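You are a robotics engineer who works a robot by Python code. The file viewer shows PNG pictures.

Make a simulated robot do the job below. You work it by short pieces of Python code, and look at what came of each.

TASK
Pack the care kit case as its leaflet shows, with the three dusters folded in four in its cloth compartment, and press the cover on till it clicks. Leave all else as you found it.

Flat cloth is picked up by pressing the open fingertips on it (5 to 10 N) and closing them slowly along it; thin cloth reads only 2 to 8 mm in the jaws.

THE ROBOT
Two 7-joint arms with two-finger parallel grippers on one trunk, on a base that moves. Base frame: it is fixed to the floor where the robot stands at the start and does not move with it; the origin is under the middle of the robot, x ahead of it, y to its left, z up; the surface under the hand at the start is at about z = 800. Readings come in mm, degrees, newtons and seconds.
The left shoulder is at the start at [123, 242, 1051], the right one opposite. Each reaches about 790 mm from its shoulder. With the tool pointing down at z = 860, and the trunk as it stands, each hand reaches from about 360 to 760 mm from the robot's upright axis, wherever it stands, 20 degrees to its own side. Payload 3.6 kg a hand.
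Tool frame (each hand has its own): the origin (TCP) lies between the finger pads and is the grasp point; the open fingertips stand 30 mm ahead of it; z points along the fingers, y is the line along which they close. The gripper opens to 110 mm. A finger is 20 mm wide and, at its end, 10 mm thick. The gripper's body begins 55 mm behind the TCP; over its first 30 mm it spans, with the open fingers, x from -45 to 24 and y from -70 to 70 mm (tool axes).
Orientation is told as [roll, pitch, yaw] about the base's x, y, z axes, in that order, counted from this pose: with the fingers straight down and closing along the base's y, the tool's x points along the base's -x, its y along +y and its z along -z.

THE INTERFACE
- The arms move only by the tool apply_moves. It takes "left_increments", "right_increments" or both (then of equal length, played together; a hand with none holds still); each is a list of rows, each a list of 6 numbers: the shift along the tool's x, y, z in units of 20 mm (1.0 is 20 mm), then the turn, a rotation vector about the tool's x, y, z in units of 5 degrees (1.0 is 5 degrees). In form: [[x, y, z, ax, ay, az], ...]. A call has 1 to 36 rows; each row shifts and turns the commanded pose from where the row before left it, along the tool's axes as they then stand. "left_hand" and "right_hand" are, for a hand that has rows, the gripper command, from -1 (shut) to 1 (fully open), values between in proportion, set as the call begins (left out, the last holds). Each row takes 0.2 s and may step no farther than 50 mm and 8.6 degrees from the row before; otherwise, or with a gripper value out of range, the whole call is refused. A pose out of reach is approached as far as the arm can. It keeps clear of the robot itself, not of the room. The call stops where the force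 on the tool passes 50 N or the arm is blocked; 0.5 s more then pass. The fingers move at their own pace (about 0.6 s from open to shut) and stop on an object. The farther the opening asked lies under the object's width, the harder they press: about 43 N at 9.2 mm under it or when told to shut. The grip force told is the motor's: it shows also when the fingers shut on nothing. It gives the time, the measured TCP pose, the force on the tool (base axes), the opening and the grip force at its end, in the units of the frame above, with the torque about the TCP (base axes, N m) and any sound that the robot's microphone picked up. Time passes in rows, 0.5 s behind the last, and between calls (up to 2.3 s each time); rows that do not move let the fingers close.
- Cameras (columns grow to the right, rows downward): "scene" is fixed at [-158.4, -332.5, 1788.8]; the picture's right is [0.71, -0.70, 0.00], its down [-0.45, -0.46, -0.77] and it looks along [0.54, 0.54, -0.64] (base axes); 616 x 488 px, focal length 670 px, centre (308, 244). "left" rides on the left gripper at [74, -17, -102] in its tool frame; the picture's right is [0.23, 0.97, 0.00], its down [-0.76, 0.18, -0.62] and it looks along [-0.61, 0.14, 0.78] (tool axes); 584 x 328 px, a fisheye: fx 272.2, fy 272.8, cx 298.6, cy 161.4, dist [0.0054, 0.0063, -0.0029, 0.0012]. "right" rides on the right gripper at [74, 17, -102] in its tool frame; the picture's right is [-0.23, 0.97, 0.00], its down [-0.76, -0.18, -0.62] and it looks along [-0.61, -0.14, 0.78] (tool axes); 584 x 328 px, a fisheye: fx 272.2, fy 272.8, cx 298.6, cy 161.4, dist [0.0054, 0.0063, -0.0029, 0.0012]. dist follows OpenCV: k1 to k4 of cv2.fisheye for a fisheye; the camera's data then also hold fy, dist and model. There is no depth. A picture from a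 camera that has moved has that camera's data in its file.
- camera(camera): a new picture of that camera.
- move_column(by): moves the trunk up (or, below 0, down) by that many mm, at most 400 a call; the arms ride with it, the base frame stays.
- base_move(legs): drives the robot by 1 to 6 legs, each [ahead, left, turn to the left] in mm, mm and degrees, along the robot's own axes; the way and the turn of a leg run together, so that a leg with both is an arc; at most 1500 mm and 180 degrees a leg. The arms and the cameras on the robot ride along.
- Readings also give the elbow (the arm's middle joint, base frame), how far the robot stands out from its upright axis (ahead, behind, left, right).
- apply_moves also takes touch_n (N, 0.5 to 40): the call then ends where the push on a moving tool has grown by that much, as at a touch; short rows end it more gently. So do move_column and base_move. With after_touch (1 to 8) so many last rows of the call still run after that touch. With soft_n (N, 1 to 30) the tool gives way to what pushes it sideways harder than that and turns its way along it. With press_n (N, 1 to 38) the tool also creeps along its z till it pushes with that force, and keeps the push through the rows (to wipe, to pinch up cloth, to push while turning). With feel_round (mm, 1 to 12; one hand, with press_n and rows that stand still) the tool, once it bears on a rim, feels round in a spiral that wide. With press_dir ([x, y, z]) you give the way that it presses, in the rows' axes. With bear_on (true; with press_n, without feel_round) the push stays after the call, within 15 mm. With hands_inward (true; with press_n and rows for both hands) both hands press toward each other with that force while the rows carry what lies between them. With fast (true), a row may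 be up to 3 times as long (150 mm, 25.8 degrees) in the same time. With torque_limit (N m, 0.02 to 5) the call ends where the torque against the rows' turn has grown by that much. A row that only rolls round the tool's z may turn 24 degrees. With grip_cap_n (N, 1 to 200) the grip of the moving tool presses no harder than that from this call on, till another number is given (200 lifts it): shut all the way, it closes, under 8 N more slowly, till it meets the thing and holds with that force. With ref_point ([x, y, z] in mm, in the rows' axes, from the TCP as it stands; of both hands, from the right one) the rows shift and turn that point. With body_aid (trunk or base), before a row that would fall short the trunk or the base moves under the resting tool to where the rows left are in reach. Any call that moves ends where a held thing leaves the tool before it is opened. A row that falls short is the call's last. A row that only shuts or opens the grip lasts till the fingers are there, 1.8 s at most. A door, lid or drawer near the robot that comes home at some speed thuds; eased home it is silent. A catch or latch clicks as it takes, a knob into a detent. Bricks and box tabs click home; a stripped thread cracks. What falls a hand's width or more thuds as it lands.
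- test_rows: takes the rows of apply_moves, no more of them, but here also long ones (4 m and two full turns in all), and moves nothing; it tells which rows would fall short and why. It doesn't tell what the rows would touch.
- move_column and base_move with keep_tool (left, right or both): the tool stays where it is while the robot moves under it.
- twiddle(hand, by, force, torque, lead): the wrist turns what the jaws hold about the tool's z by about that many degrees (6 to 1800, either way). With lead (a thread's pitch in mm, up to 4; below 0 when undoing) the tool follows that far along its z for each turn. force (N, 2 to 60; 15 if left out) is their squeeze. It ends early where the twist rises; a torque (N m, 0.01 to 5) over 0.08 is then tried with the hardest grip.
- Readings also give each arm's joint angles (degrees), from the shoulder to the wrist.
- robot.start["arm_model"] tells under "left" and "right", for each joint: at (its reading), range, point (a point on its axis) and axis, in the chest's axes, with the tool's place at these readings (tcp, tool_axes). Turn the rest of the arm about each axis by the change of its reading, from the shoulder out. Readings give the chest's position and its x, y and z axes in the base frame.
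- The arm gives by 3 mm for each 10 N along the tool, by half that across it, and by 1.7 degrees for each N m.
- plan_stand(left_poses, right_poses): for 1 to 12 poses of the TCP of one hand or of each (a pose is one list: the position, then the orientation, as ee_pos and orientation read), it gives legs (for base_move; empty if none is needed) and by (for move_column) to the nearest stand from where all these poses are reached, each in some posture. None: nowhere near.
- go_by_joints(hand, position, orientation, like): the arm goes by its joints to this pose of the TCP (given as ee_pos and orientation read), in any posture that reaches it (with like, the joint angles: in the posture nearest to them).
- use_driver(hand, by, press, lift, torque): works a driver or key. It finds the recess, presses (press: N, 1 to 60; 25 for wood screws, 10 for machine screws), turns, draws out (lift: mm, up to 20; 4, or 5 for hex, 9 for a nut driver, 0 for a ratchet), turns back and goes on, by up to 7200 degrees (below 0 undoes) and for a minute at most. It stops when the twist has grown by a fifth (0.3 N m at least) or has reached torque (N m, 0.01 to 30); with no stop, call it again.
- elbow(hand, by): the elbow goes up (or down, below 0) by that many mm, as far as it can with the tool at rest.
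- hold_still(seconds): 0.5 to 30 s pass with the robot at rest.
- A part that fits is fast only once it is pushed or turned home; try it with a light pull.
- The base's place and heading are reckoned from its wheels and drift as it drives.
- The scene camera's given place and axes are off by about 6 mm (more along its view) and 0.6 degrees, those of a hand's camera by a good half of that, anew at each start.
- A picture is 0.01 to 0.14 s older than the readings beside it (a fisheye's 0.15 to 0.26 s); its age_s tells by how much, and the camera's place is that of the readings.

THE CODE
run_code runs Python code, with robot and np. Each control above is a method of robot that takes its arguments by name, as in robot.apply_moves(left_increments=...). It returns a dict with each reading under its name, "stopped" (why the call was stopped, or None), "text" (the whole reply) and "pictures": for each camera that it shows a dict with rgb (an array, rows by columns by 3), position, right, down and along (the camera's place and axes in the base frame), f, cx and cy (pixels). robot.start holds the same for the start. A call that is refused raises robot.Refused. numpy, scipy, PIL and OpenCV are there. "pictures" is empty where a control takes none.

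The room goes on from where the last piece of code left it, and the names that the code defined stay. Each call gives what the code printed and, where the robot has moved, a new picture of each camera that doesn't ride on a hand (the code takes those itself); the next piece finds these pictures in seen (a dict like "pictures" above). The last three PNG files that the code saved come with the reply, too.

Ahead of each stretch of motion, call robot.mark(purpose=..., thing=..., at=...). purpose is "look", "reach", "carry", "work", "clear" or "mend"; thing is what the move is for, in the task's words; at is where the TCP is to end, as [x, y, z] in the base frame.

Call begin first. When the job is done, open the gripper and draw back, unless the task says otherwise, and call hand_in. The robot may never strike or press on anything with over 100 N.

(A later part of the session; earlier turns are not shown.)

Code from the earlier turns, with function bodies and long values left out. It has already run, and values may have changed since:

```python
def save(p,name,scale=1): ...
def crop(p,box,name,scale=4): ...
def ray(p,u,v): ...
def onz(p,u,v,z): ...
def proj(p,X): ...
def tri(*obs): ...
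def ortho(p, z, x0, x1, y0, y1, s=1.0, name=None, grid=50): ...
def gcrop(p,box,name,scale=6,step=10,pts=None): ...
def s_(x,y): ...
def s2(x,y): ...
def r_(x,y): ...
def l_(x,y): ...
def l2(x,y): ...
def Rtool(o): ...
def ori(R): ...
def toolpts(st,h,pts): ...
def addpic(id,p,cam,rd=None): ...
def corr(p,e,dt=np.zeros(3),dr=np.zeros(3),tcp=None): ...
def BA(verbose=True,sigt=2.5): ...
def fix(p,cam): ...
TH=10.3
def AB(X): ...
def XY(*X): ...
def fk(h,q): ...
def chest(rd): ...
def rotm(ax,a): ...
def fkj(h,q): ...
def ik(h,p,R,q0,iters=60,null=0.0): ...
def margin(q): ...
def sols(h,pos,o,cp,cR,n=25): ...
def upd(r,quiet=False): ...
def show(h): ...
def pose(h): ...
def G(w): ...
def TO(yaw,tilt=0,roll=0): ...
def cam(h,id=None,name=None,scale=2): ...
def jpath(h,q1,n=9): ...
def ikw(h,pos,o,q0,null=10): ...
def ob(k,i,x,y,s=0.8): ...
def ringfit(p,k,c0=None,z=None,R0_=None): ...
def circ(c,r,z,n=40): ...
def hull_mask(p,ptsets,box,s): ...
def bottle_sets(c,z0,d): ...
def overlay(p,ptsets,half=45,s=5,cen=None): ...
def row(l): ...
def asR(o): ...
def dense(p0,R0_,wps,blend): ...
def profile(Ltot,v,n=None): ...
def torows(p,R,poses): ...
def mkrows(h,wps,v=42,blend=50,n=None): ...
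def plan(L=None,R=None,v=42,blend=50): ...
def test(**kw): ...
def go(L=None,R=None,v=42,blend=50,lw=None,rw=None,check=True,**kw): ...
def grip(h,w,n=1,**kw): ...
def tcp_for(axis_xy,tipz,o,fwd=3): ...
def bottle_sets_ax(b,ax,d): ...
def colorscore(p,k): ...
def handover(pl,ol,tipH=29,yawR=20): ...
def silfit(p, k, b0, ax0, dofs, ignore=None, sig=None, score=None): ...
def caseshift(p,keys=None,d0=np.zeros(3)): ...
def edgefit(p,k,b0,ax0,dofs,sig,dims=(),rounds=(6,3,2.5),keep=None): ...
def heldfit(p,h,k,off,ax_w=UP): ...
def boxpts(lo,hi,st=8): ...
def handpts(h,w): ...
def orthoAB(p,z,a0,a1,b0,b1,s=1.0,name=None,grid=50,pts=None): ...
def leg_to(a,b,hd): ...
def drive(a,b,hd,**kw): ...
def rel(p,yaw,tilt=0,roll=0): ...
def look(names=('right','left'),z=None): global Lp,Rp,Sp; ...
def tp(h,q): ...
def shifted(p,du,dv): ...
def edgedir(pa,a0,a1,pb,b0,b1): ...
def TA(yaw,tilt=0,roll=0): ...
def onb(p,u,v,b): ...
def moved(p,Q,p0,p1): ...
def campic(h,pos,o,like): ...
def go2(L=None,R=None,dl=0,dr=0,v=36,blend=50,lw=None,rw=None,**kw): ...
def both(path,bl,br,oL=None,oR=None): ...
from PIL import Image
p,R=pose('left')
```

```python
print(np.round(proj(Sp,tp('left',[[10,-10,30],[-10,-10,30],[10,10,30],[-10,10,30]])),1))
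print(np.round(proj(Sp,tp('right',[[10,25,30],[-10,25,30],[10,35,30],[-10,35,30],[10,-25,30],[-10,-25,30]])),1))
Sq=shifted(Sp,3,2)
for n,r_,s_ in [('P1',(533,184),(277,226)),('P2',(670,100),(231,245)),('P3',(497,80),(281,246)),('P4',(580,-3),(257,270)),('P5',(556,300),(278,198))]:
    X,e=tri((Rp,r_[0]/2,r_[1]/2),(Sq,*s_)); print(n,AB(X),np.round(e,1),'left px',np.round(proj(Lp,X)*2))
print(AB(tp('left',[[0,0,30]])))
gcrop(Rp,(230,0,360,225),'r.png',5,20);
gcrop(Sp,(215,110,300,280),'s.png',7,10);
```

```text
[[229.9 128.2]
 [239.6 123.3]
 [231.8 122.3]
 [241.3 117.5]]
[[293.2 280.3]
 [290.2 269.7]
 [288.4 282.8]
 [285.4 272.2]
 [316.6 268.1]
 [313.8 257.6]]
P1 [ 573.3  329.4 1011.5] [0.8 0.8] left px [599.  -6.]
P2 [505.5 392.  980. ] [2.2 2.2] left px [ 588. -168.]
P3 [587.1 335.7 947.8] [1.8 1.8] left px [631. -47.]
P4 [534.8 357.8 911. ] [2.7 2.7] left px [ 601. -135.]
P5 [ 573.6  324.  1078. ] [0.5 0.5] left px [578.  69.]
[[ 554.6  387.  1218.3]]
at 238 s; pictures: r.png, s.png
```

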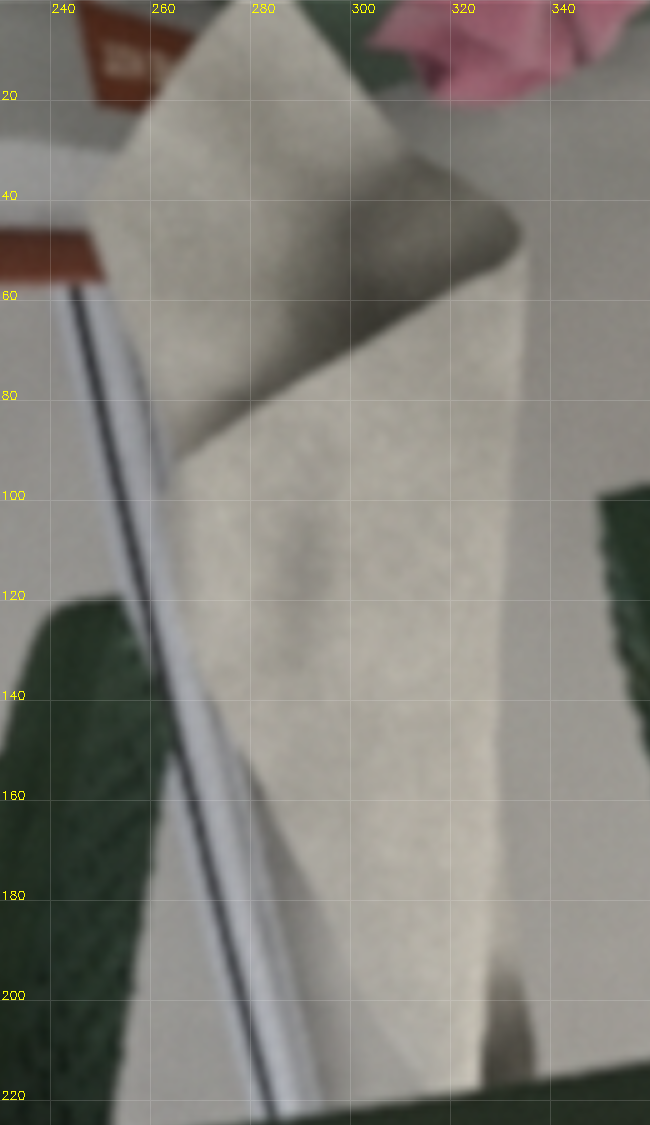

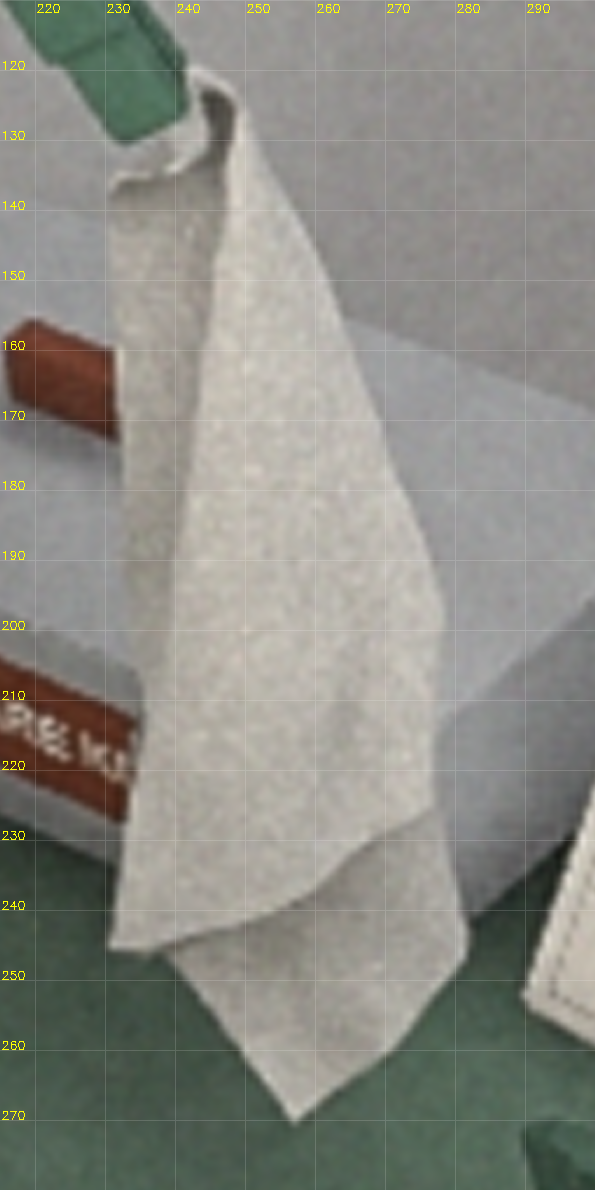

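```python
for pos,o in [((545,400,1235),TA(10,15)),((545,400,1235),TA(10,5)),((545,400,1235),TA(30,15)),((545,400,1235),TA(50,15)),((545,400,1220),TA(20,0)),((545,400,1235),TA(-150,10))]:
    print(pos,o); test(L=[(XY(*pos),o)])
print(robot.start['arm_model']['left'] if 0 else [j['range'] for j in robot.start['arm_model']['left']['joints']] if 'joints' in robot.start['arm_model']['left'] else robot.start['arm_model']['left'].keys())
gcrop(Lp,(250,0,380,130),'l.png',7,10);
```

```text
(545, 400, 1235) [0, -15, 20.3]
12 rows: every row is in reach
(545, 400, 1235) [0, -5, 20.3]
13 rows: every row is in reach
(545, 400, 1235) [0, -15, 40.3]
15 rows: every row is in reach
(545, 400, 1235) [0, -15, 60.3]
17 rows: every row is in reach
(545, 400, 1220) [0, 0, 30.3]
14 rows: left hand would fall short: row 13 (row 13: joint 5 at its end (1 is at the shoulder); short by 2.0 mm and 4.0 degrees; another posture of the arm reaches the last pose; with body_aid the robot looks for a place from which the rows are in reach)
(545, 400, 1235) [0, -10, -139.7]
15 rows: left hand would fall short: row 9, 10, 11, 12, 13 (row 9: joint 5 at its end (1 is at the shoulder); short by 1.0 mm and 6.0 degrees; another posture of the arm reaches the last pose; with body_aid the robot looks for a place from which the rows are in reach)
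dict_keys(['at', 'range', 'point', 'axis', 'slides', 'tcp', 'tool_axes'])
at 239 s; pictures: scene, l.png
```

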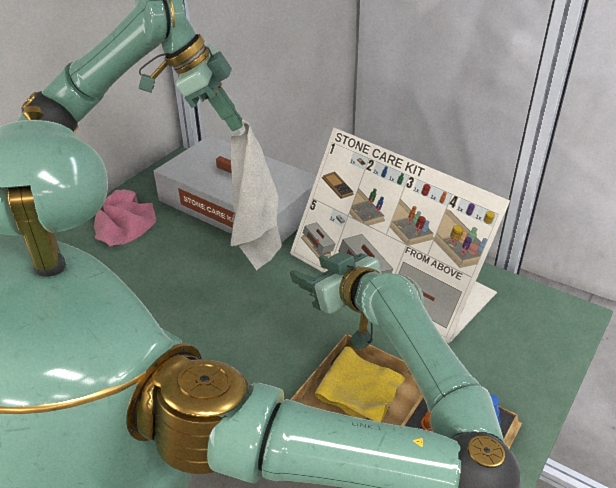

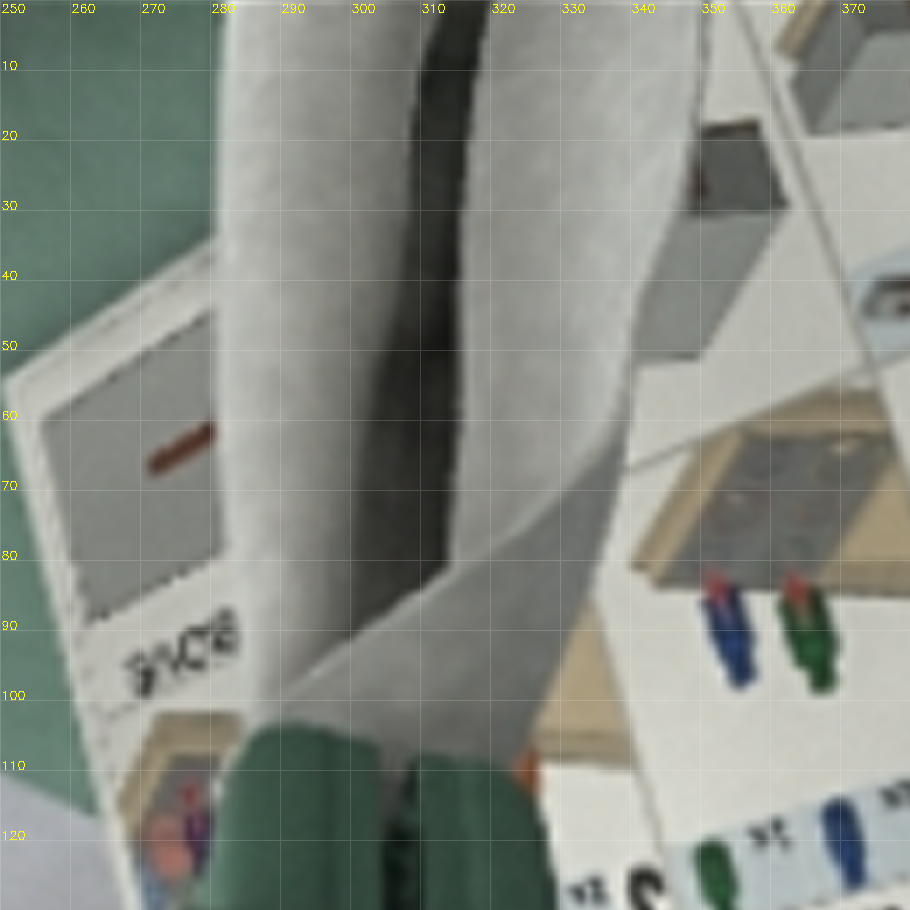

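```python
am=robot.start['arm_model']['left']; print(am['range'])
for pos,o in [((545,380,1235),TA(-120,30)),((545,380,1235),TA(-135,30)),((545,380,1235),TA(-150,30)),((520,380,1235),TA(-135,45)),((500,380,1235),TA(-150,45)),((520,380,1220),TA(-140,20))]:
    print(pos,o); test(L=[(XY(*pos),o)])
```

```text
[[-66.0, 170.0], [-23.0, 147.0], [-147.0, 147.0], [2.0, 144.0], [-164.0, 164.0], [-164.0, 164.0], [-172.0, 172.0]]
(545, 380, 1235) [0, -30, -109.7]
11 rows: left hand would fall short: row 9, 10 (row 9: joint 5 at its end (1 is at the shoulder); short by 2.0 mm and 6.0 degrees; another posture of the arm reaches the last pose; with body_aid the robot looks for a place from which the rows are in reach)
(545, 380, 1235) [0, -30, -124.7]
13 rows: left hand would fall short: row 9, 10, 11, 12 (row 9: joint 5 at its end (1 is at the shoulder); short by 2.0 mm and 7.0 degrees; another posture of the arm reaches the last pose; with body_aid the robot looks for a place from which the rows are in reach)
(545, 380, 1235) [0, -30, -139.7]
15 rows: left hand would fall short: row 8, 9, 10, 11, 12, 13, 14 (row 8: joint 5 at its end (1 is at the shoulder); short by 3.0 mm and 4.0 degrees; another posture of the arm reaches the last pose; with body_aid the robot looks for a place from which the rows are in reach)
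(520, 380, 1235) [0, -45, -124.7]
13 rows: left hand would fall short: row 8, 9, 10, 11, 12 (row 8: joint 5 at its end (1 is at the shoulder); short by 3.0 mm and 4.0 degrees; another posture of the arm reaches the last pose; with body_aid the robot looks for a place from which the rows are in reach)
(500, 380, 1235) [0, -45, -139.7]
15 rows: left hand would fall short: row 8, 9, 10, 11, 12, 13, 14 (row 8: joint 5 at its end (1 is at the shoulder); short by 5.0 mm and 6.0 degrees; another posture of the arm reaches the last pose; with body_aid the robot looks for a place from which the rows are in reach)
(520, 380, 1220) [0, -20, -129.7]
14 rows: left hand would fall short: row 9, 10, 11, 12, 13 (row 9: joint 5 at its end (1 is at the shoulder); short by 3.0 mm and 6.0 degrees; another posture of the arm reaches the last pose; with body_aid the robot looks for a place from which the rows are in reach)
at 239 s; pictures: scene
```

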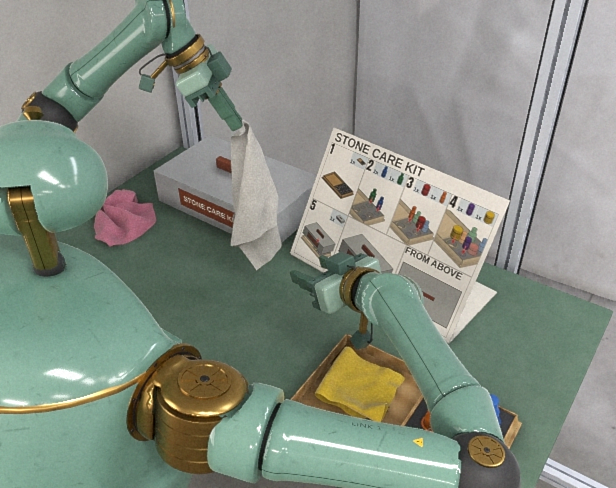

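```python
from scipy.spatial.transform import Rotation as Ro
def TS(yaw,t,d):
    # tool with yaw (table) whose z leans by t toward table direction d
    M=Ro.from_euler('z',d+TH,degrees=True)*Ro.from_euler('y',-t,degrees=True)*Ro.from_euler('z',yaw-d,degrees=True)
    return [float(x) for x in M.as_euler('xyz',degrees=True)]
print(TS(-60,30,-60),TA(-60,30))
for pos,o in [((560,385,1235),TS(-150,20,-45)),((560,385,1235),TS(-150,15,-30)),((560,385,1235),TS(-170,20,-30)),((560,385,1235),TS(-150,10,-20))]:
    print(pos,np.round(o)); test(L=[(XY(*pos),o)])
```

```text
[0.0, -30.000000000000004, -49.70000000000001] [0, -30, -49.7]
(560, 385, 1235) [  19.    5. -139.]
15 rows: every row is in reach
(560, 385, 1235) [  13.    7. -139.]
15 rows: every row is in reach
(560, 385, 1235) [  13.   15. -158.]
18 rows: every row is in reach
(560, 385, 1235) [   8.    6. -139.]
15 rows: every row is in reach
at 239 s; pictures: scene
```

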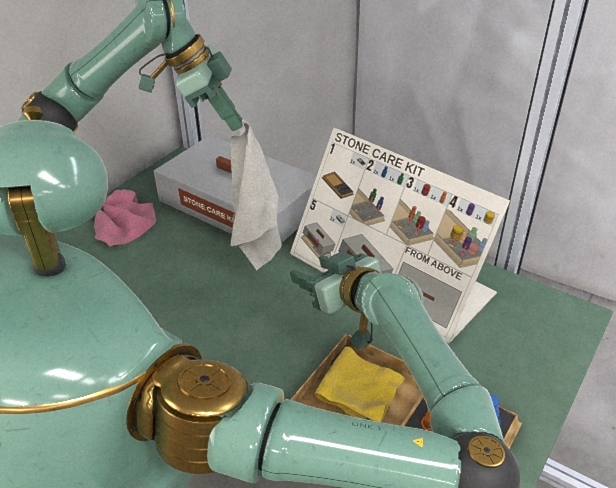

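```python
robot.mark(purpose='carry',thing='white duster',at=[float(x) for x in XY(555,385,1245)])
r=go(L=[(XY(555,385,1245),TS(-150,13,-30))],v=36)
look(['left','right'])
gcrop(Sp,(190,100,320,290),'s.png',6,10);
```

```text
t 243.0 stopped: None
  | left joints allow a turn about the tool's z of: [150.0, -240.0]
left pos [477.9, 477.3, 1244.6] ori [11.3, 6.5, -139.1] F [0.8, -0.3, -0.7] w 1.2 gf 43.2 
   q [121.6, 14.8, -69.0, 70.9, 150.9, -142.1, -33.9] elb [269.2, 671.1, 1275.9]
at 244 s; pictures: scene, left.png, right.png, s.png
```

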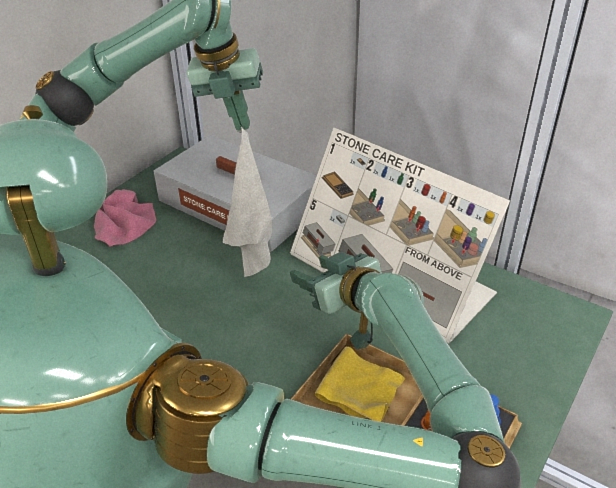

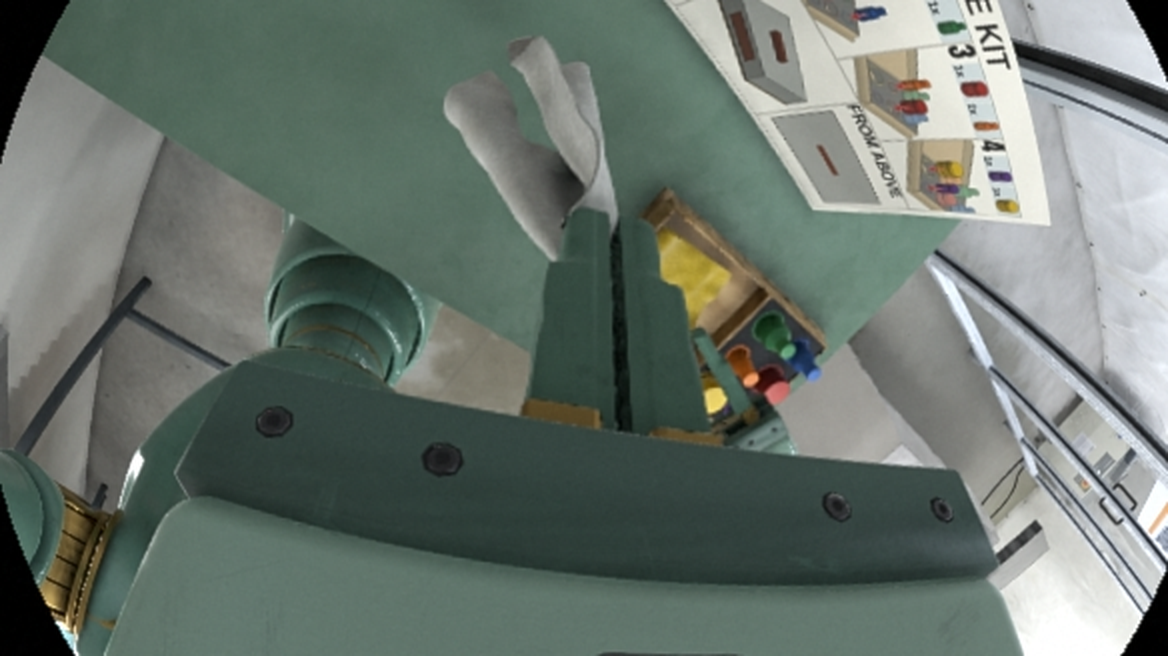

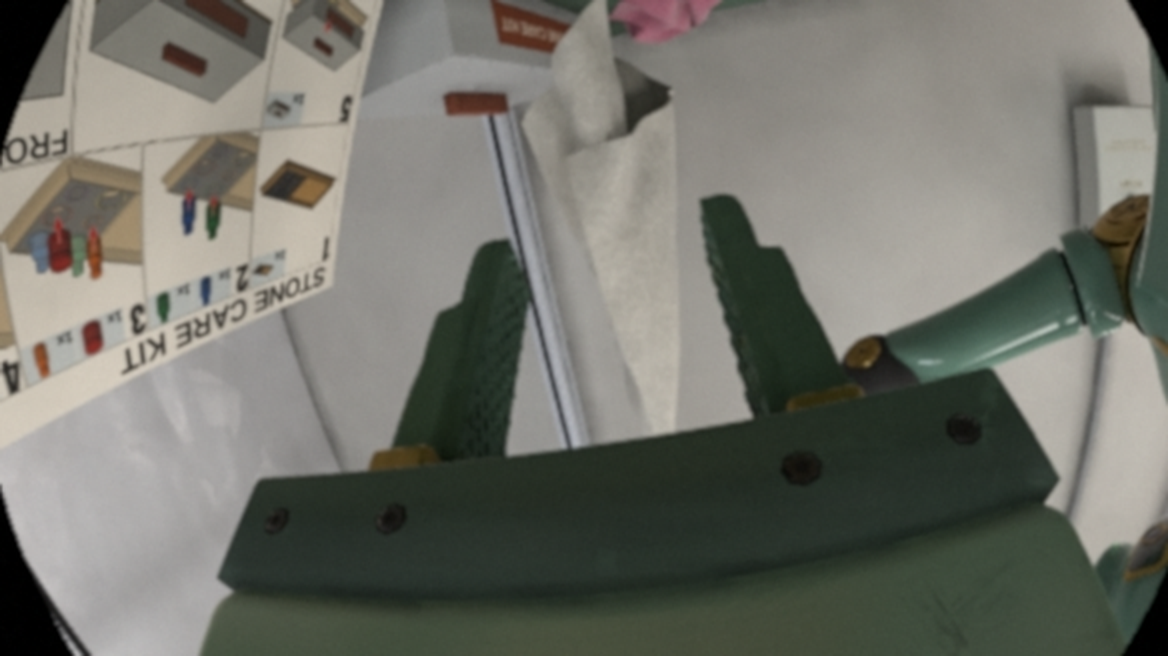

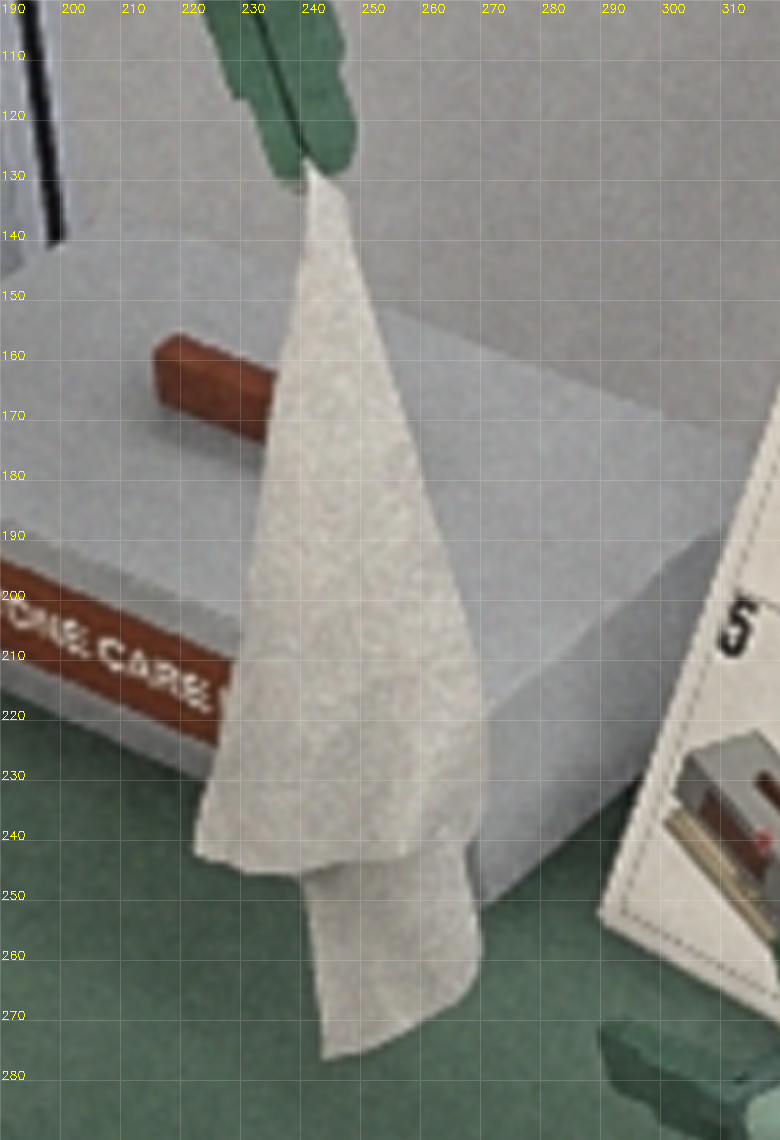

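```python
look([])
a=gcrop(Rp,(245,0,355,130),None,8,10)
# contrast stretch
b=np.clip((a.astype(float)-100)*3,0,255).astype(np.uint8)
Image.fromarray(np.hstack([a,b])[::-1,::-1]).save('r.png')
a=gcrop(Sp,(215,190,285,285),None,10,10); b=np.clip((a.astype(float)-130)*3,0,255).astype(np.uint8)
Image.fromarray(np.hstack([a,b])).save('s.png')
gcrop(Lp,(210,5,330,135),'l.png',7,10);
Sq=shifted(Sp,3,2)
for n,r_,s_ in [('C1',(566,156),(271,236)),('P2',(672,92),(222,242)),('P3',(552,52),(270,260)),('P4',(603,-3),(244,276))]:
    X,e=tri((Rp,r_[0]/2,r_[1]/2),(Sq,*s_)); print(n,AB(X),np.round(e,1),'left px',np.round(proj(Lp,X)))
```

```text
C1 [ 550.6  328.6 1001.5] [0.8 0.7] left px [289.  82.]
P2 [509.7 418.9 972.4] [2.3 2.3] left px [217.  61.]
P3 [546.  331.1 943.9] [0.8 0.8] left px [279.  72.]
P4 [521.  375.4 905.4] [4.7 4.7] left px [245.  62.]
at 244 s; pictures: r.png, s.png, l.png
```

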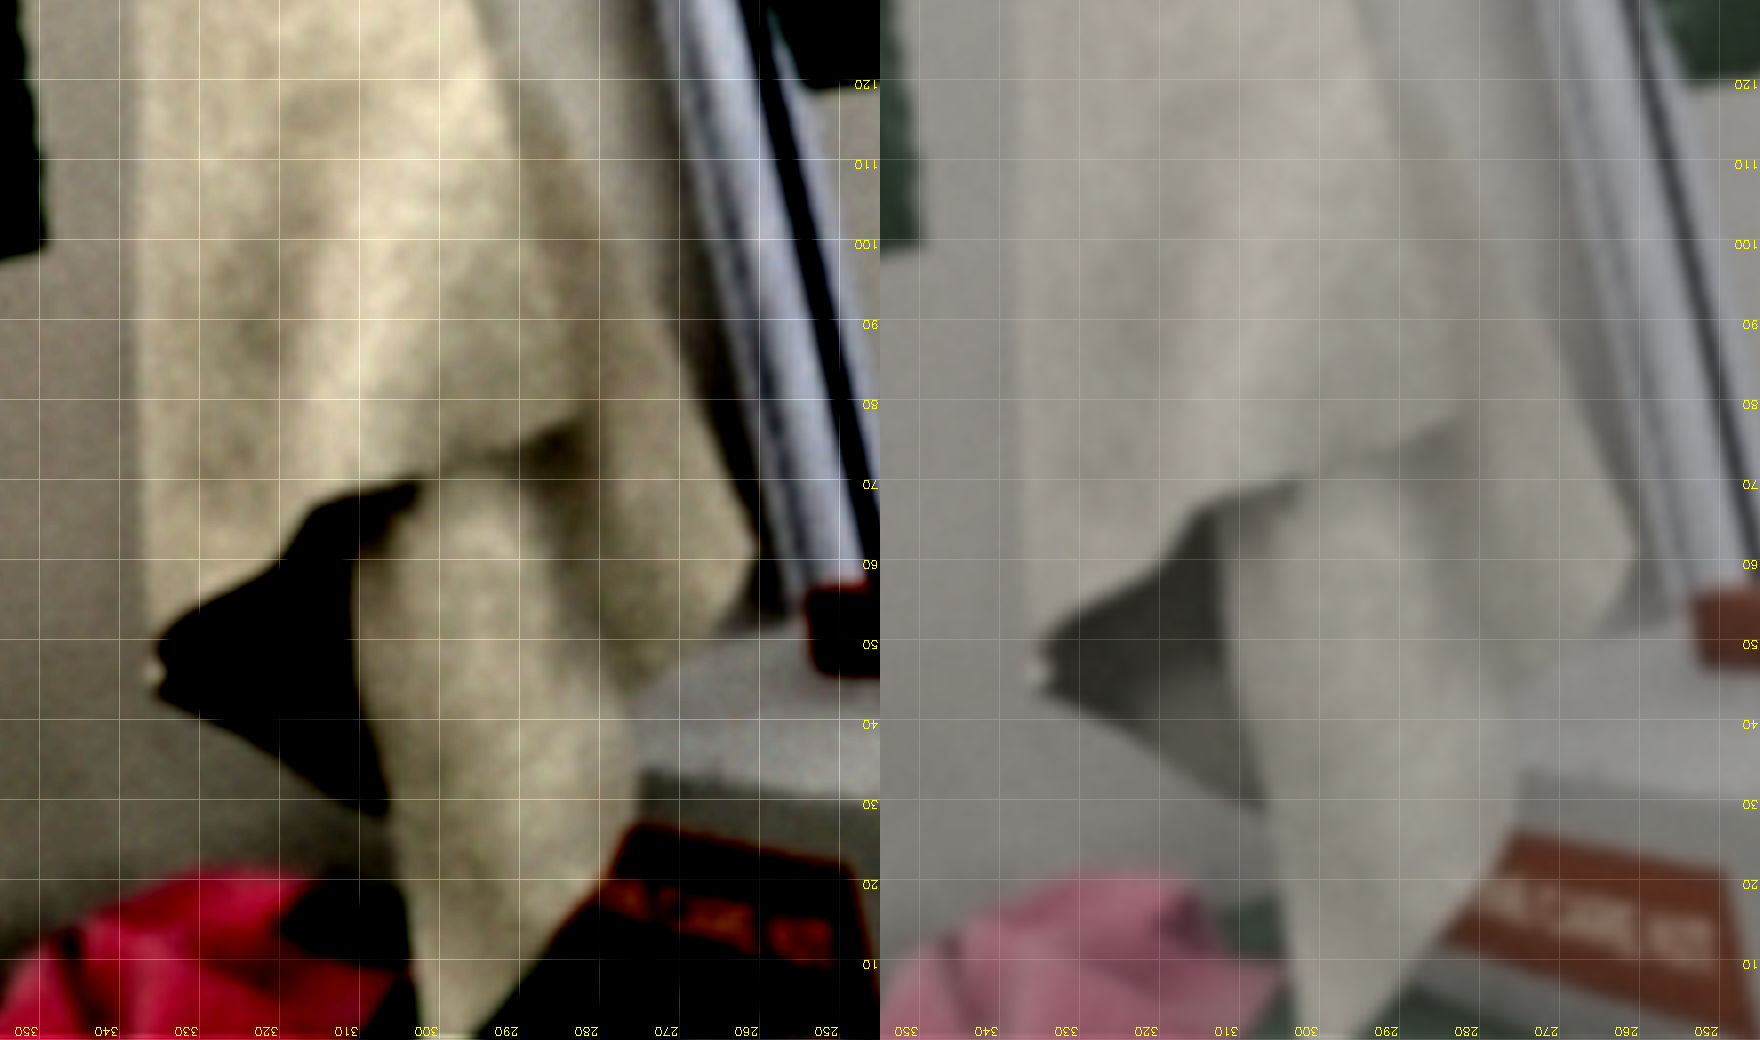

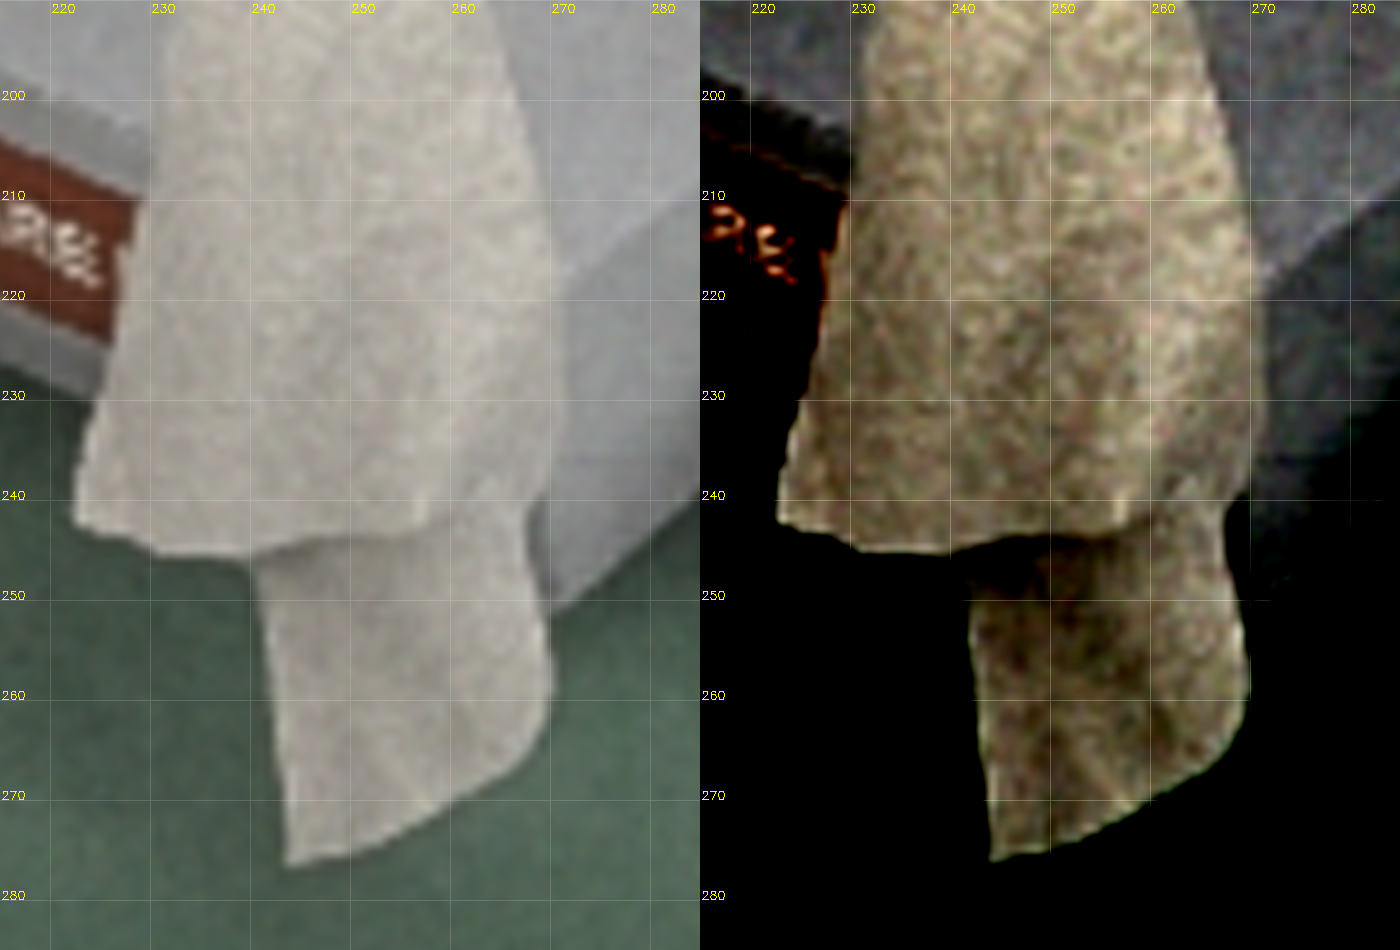

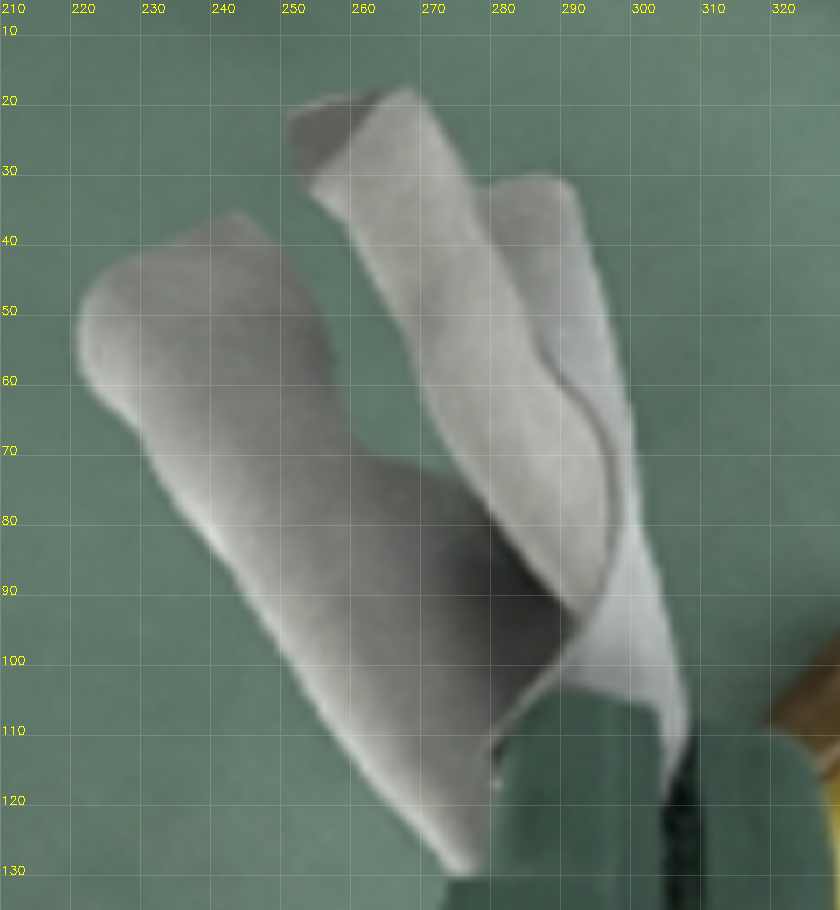

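```python
Lq=shifted(Lp,2,0)
for l_ in [(291,31),(268,18),(252,22),(254,31),(278,32),(243,36),(222,52),(262,69)]:
    out=[]
    for r_ in [(260.5,61),(276,42),(282,77),(336,46),(306,28)]:
        X,e=tri((Rp,*r_),(Lq,*l_))
        if e[0]<7: out.append((r_,AB(X).round(0).tolist(),round(e[0],1),proj(Sq,X).round(0).tolist()))
    print(l_,out)
print(AB(tp('left',[[0,0,30]])))
```

```text
(291, 31) [((260.5, 61), [599.0, 370.0, 971.0], 3.4, [270.0, 228.0])]
(268, 18) [((276, 42), [591.0, 404.0, 946.0], 5.9, [255.0, 235.0]), ((282, 77), [593.0, 408.0, 996.0], 3.0, [252.0, 214.0])]
(252, 22) [((276, 42), [582.0, 412.0, 945.0], 5.5, [249.0, 236.0])]
(254, 31) [((276, 42), [576.0, 401.0, 947.0], 7.0, [251.0, 238.0])]
(278, 32) [((260.5, 61), [594.0, 378.0, 969.0], 5.1, [265.0, 229.0]), ((282, 77), [585.0, 388.0, 997.0], 5.1, [257.0, 218.0])]
(243, 36) [((306, 28), [547.0, 413.0, 937.0], 6.0, [238.0, 248.0])]
(222, 52) [((336, 46), [515.0, 424.0, 969.0], 6.1, [221.0, 242.0])]
(262, 69) [((306, 28), [528.0, 360.0, 948.0], 4.8, [252.0, 258.0])]
[[ 561.4  380.8 1215.4]]
at 244 s; pictures: none, as the robot has not moved
```

```python
robot.mark(purpose='reach',thing='white duster',at=[float(x) for x in XY(520,375,1005)])
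r=go(L=[(XY(570,385,1255),TS(-225,13,-30))],R=[(XY(500,265,1025),TA(80,75))],v=36,rw=40)
look(['left','right'])
gcrop(Sp,(190,170,320,300),'s.png',7,10);
```

```text
t 246.9 stopped: None
  | left joints allow a turn about the tool's z of: [70.0, -310.0]
  | right joints allow a turn about the tool's z of: [240.0, -150.0]
left pos [492.2, 481.0, 1255.2] ori [-3.1, 12.4, 145.0] F [0.7, -0.4, -0.2] w 1.2 gf 42.9 
   q [123.1, 12.4, -69.5, 63.4, 151.0, -143.1, -112.8] elb [270.0, 657.1, 1283.7]
right pos [443.7, 350.5, 1025.5] ori [-0.7, -75.1, 91.0] F [0.0, -0.3, -0.3] w 39.9 gf 0.0 
   q [78.5, 51.8, -78.1, 114.1, 133.3, -28.6, -45.7] elb [322.1, -95.8, 1079.0]
at 249 s; pictures: scene, left.png, right.png, s.png
```

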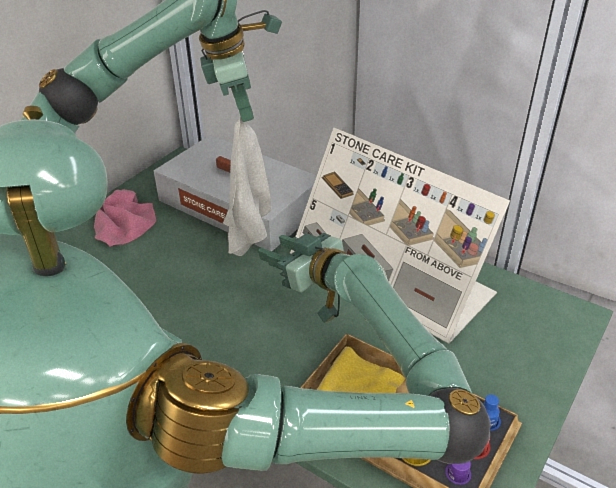

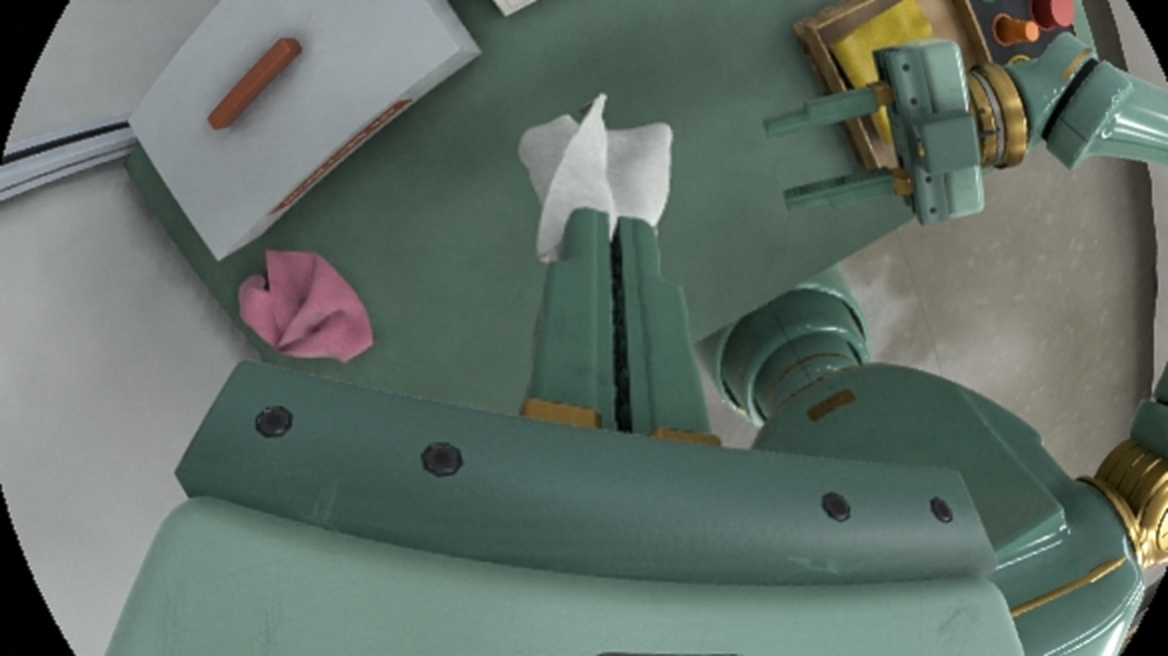

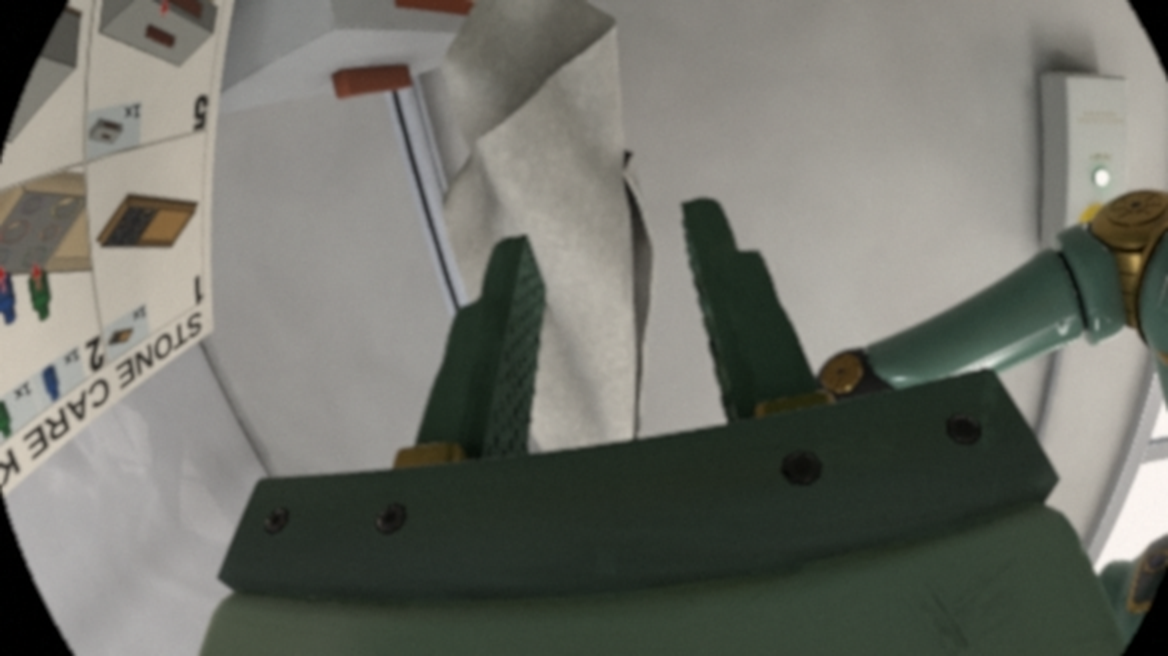

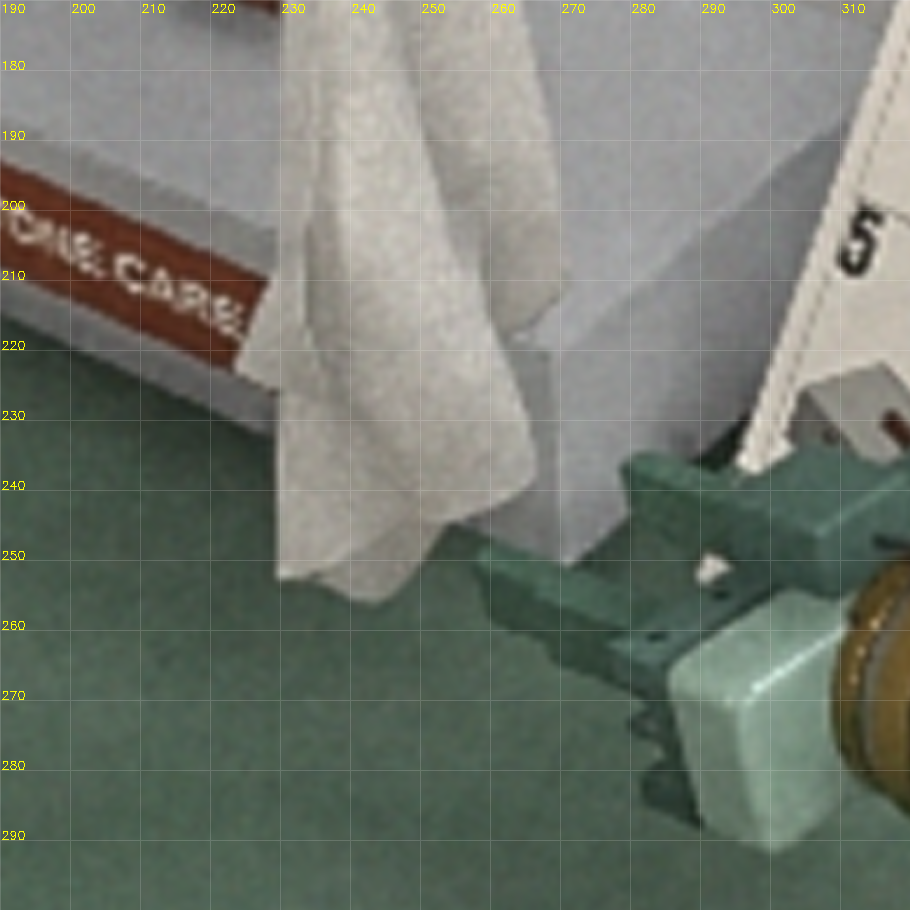

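```python
look([])
def cs(a,lo=100,g=2.5): return np.clip((a.astype(float)-lo)*g,0,255).astype(np.uint8)
a=gcrop(Rp,(195,0,345,200),None,6,10); Image.fromarray(cs(a,60,1.8)).save('r.png')
a=gcrop(Sp,(210,110,290,270),None,7,10); Image.fromarray(np.hstack([a,cs(a,130,3)])).save('s.png')
gcrop(Lp,(245,35,355,145),'l.png',8,10);
```

```text
at 251 s; pictures: r.png, s.png, l.png
```

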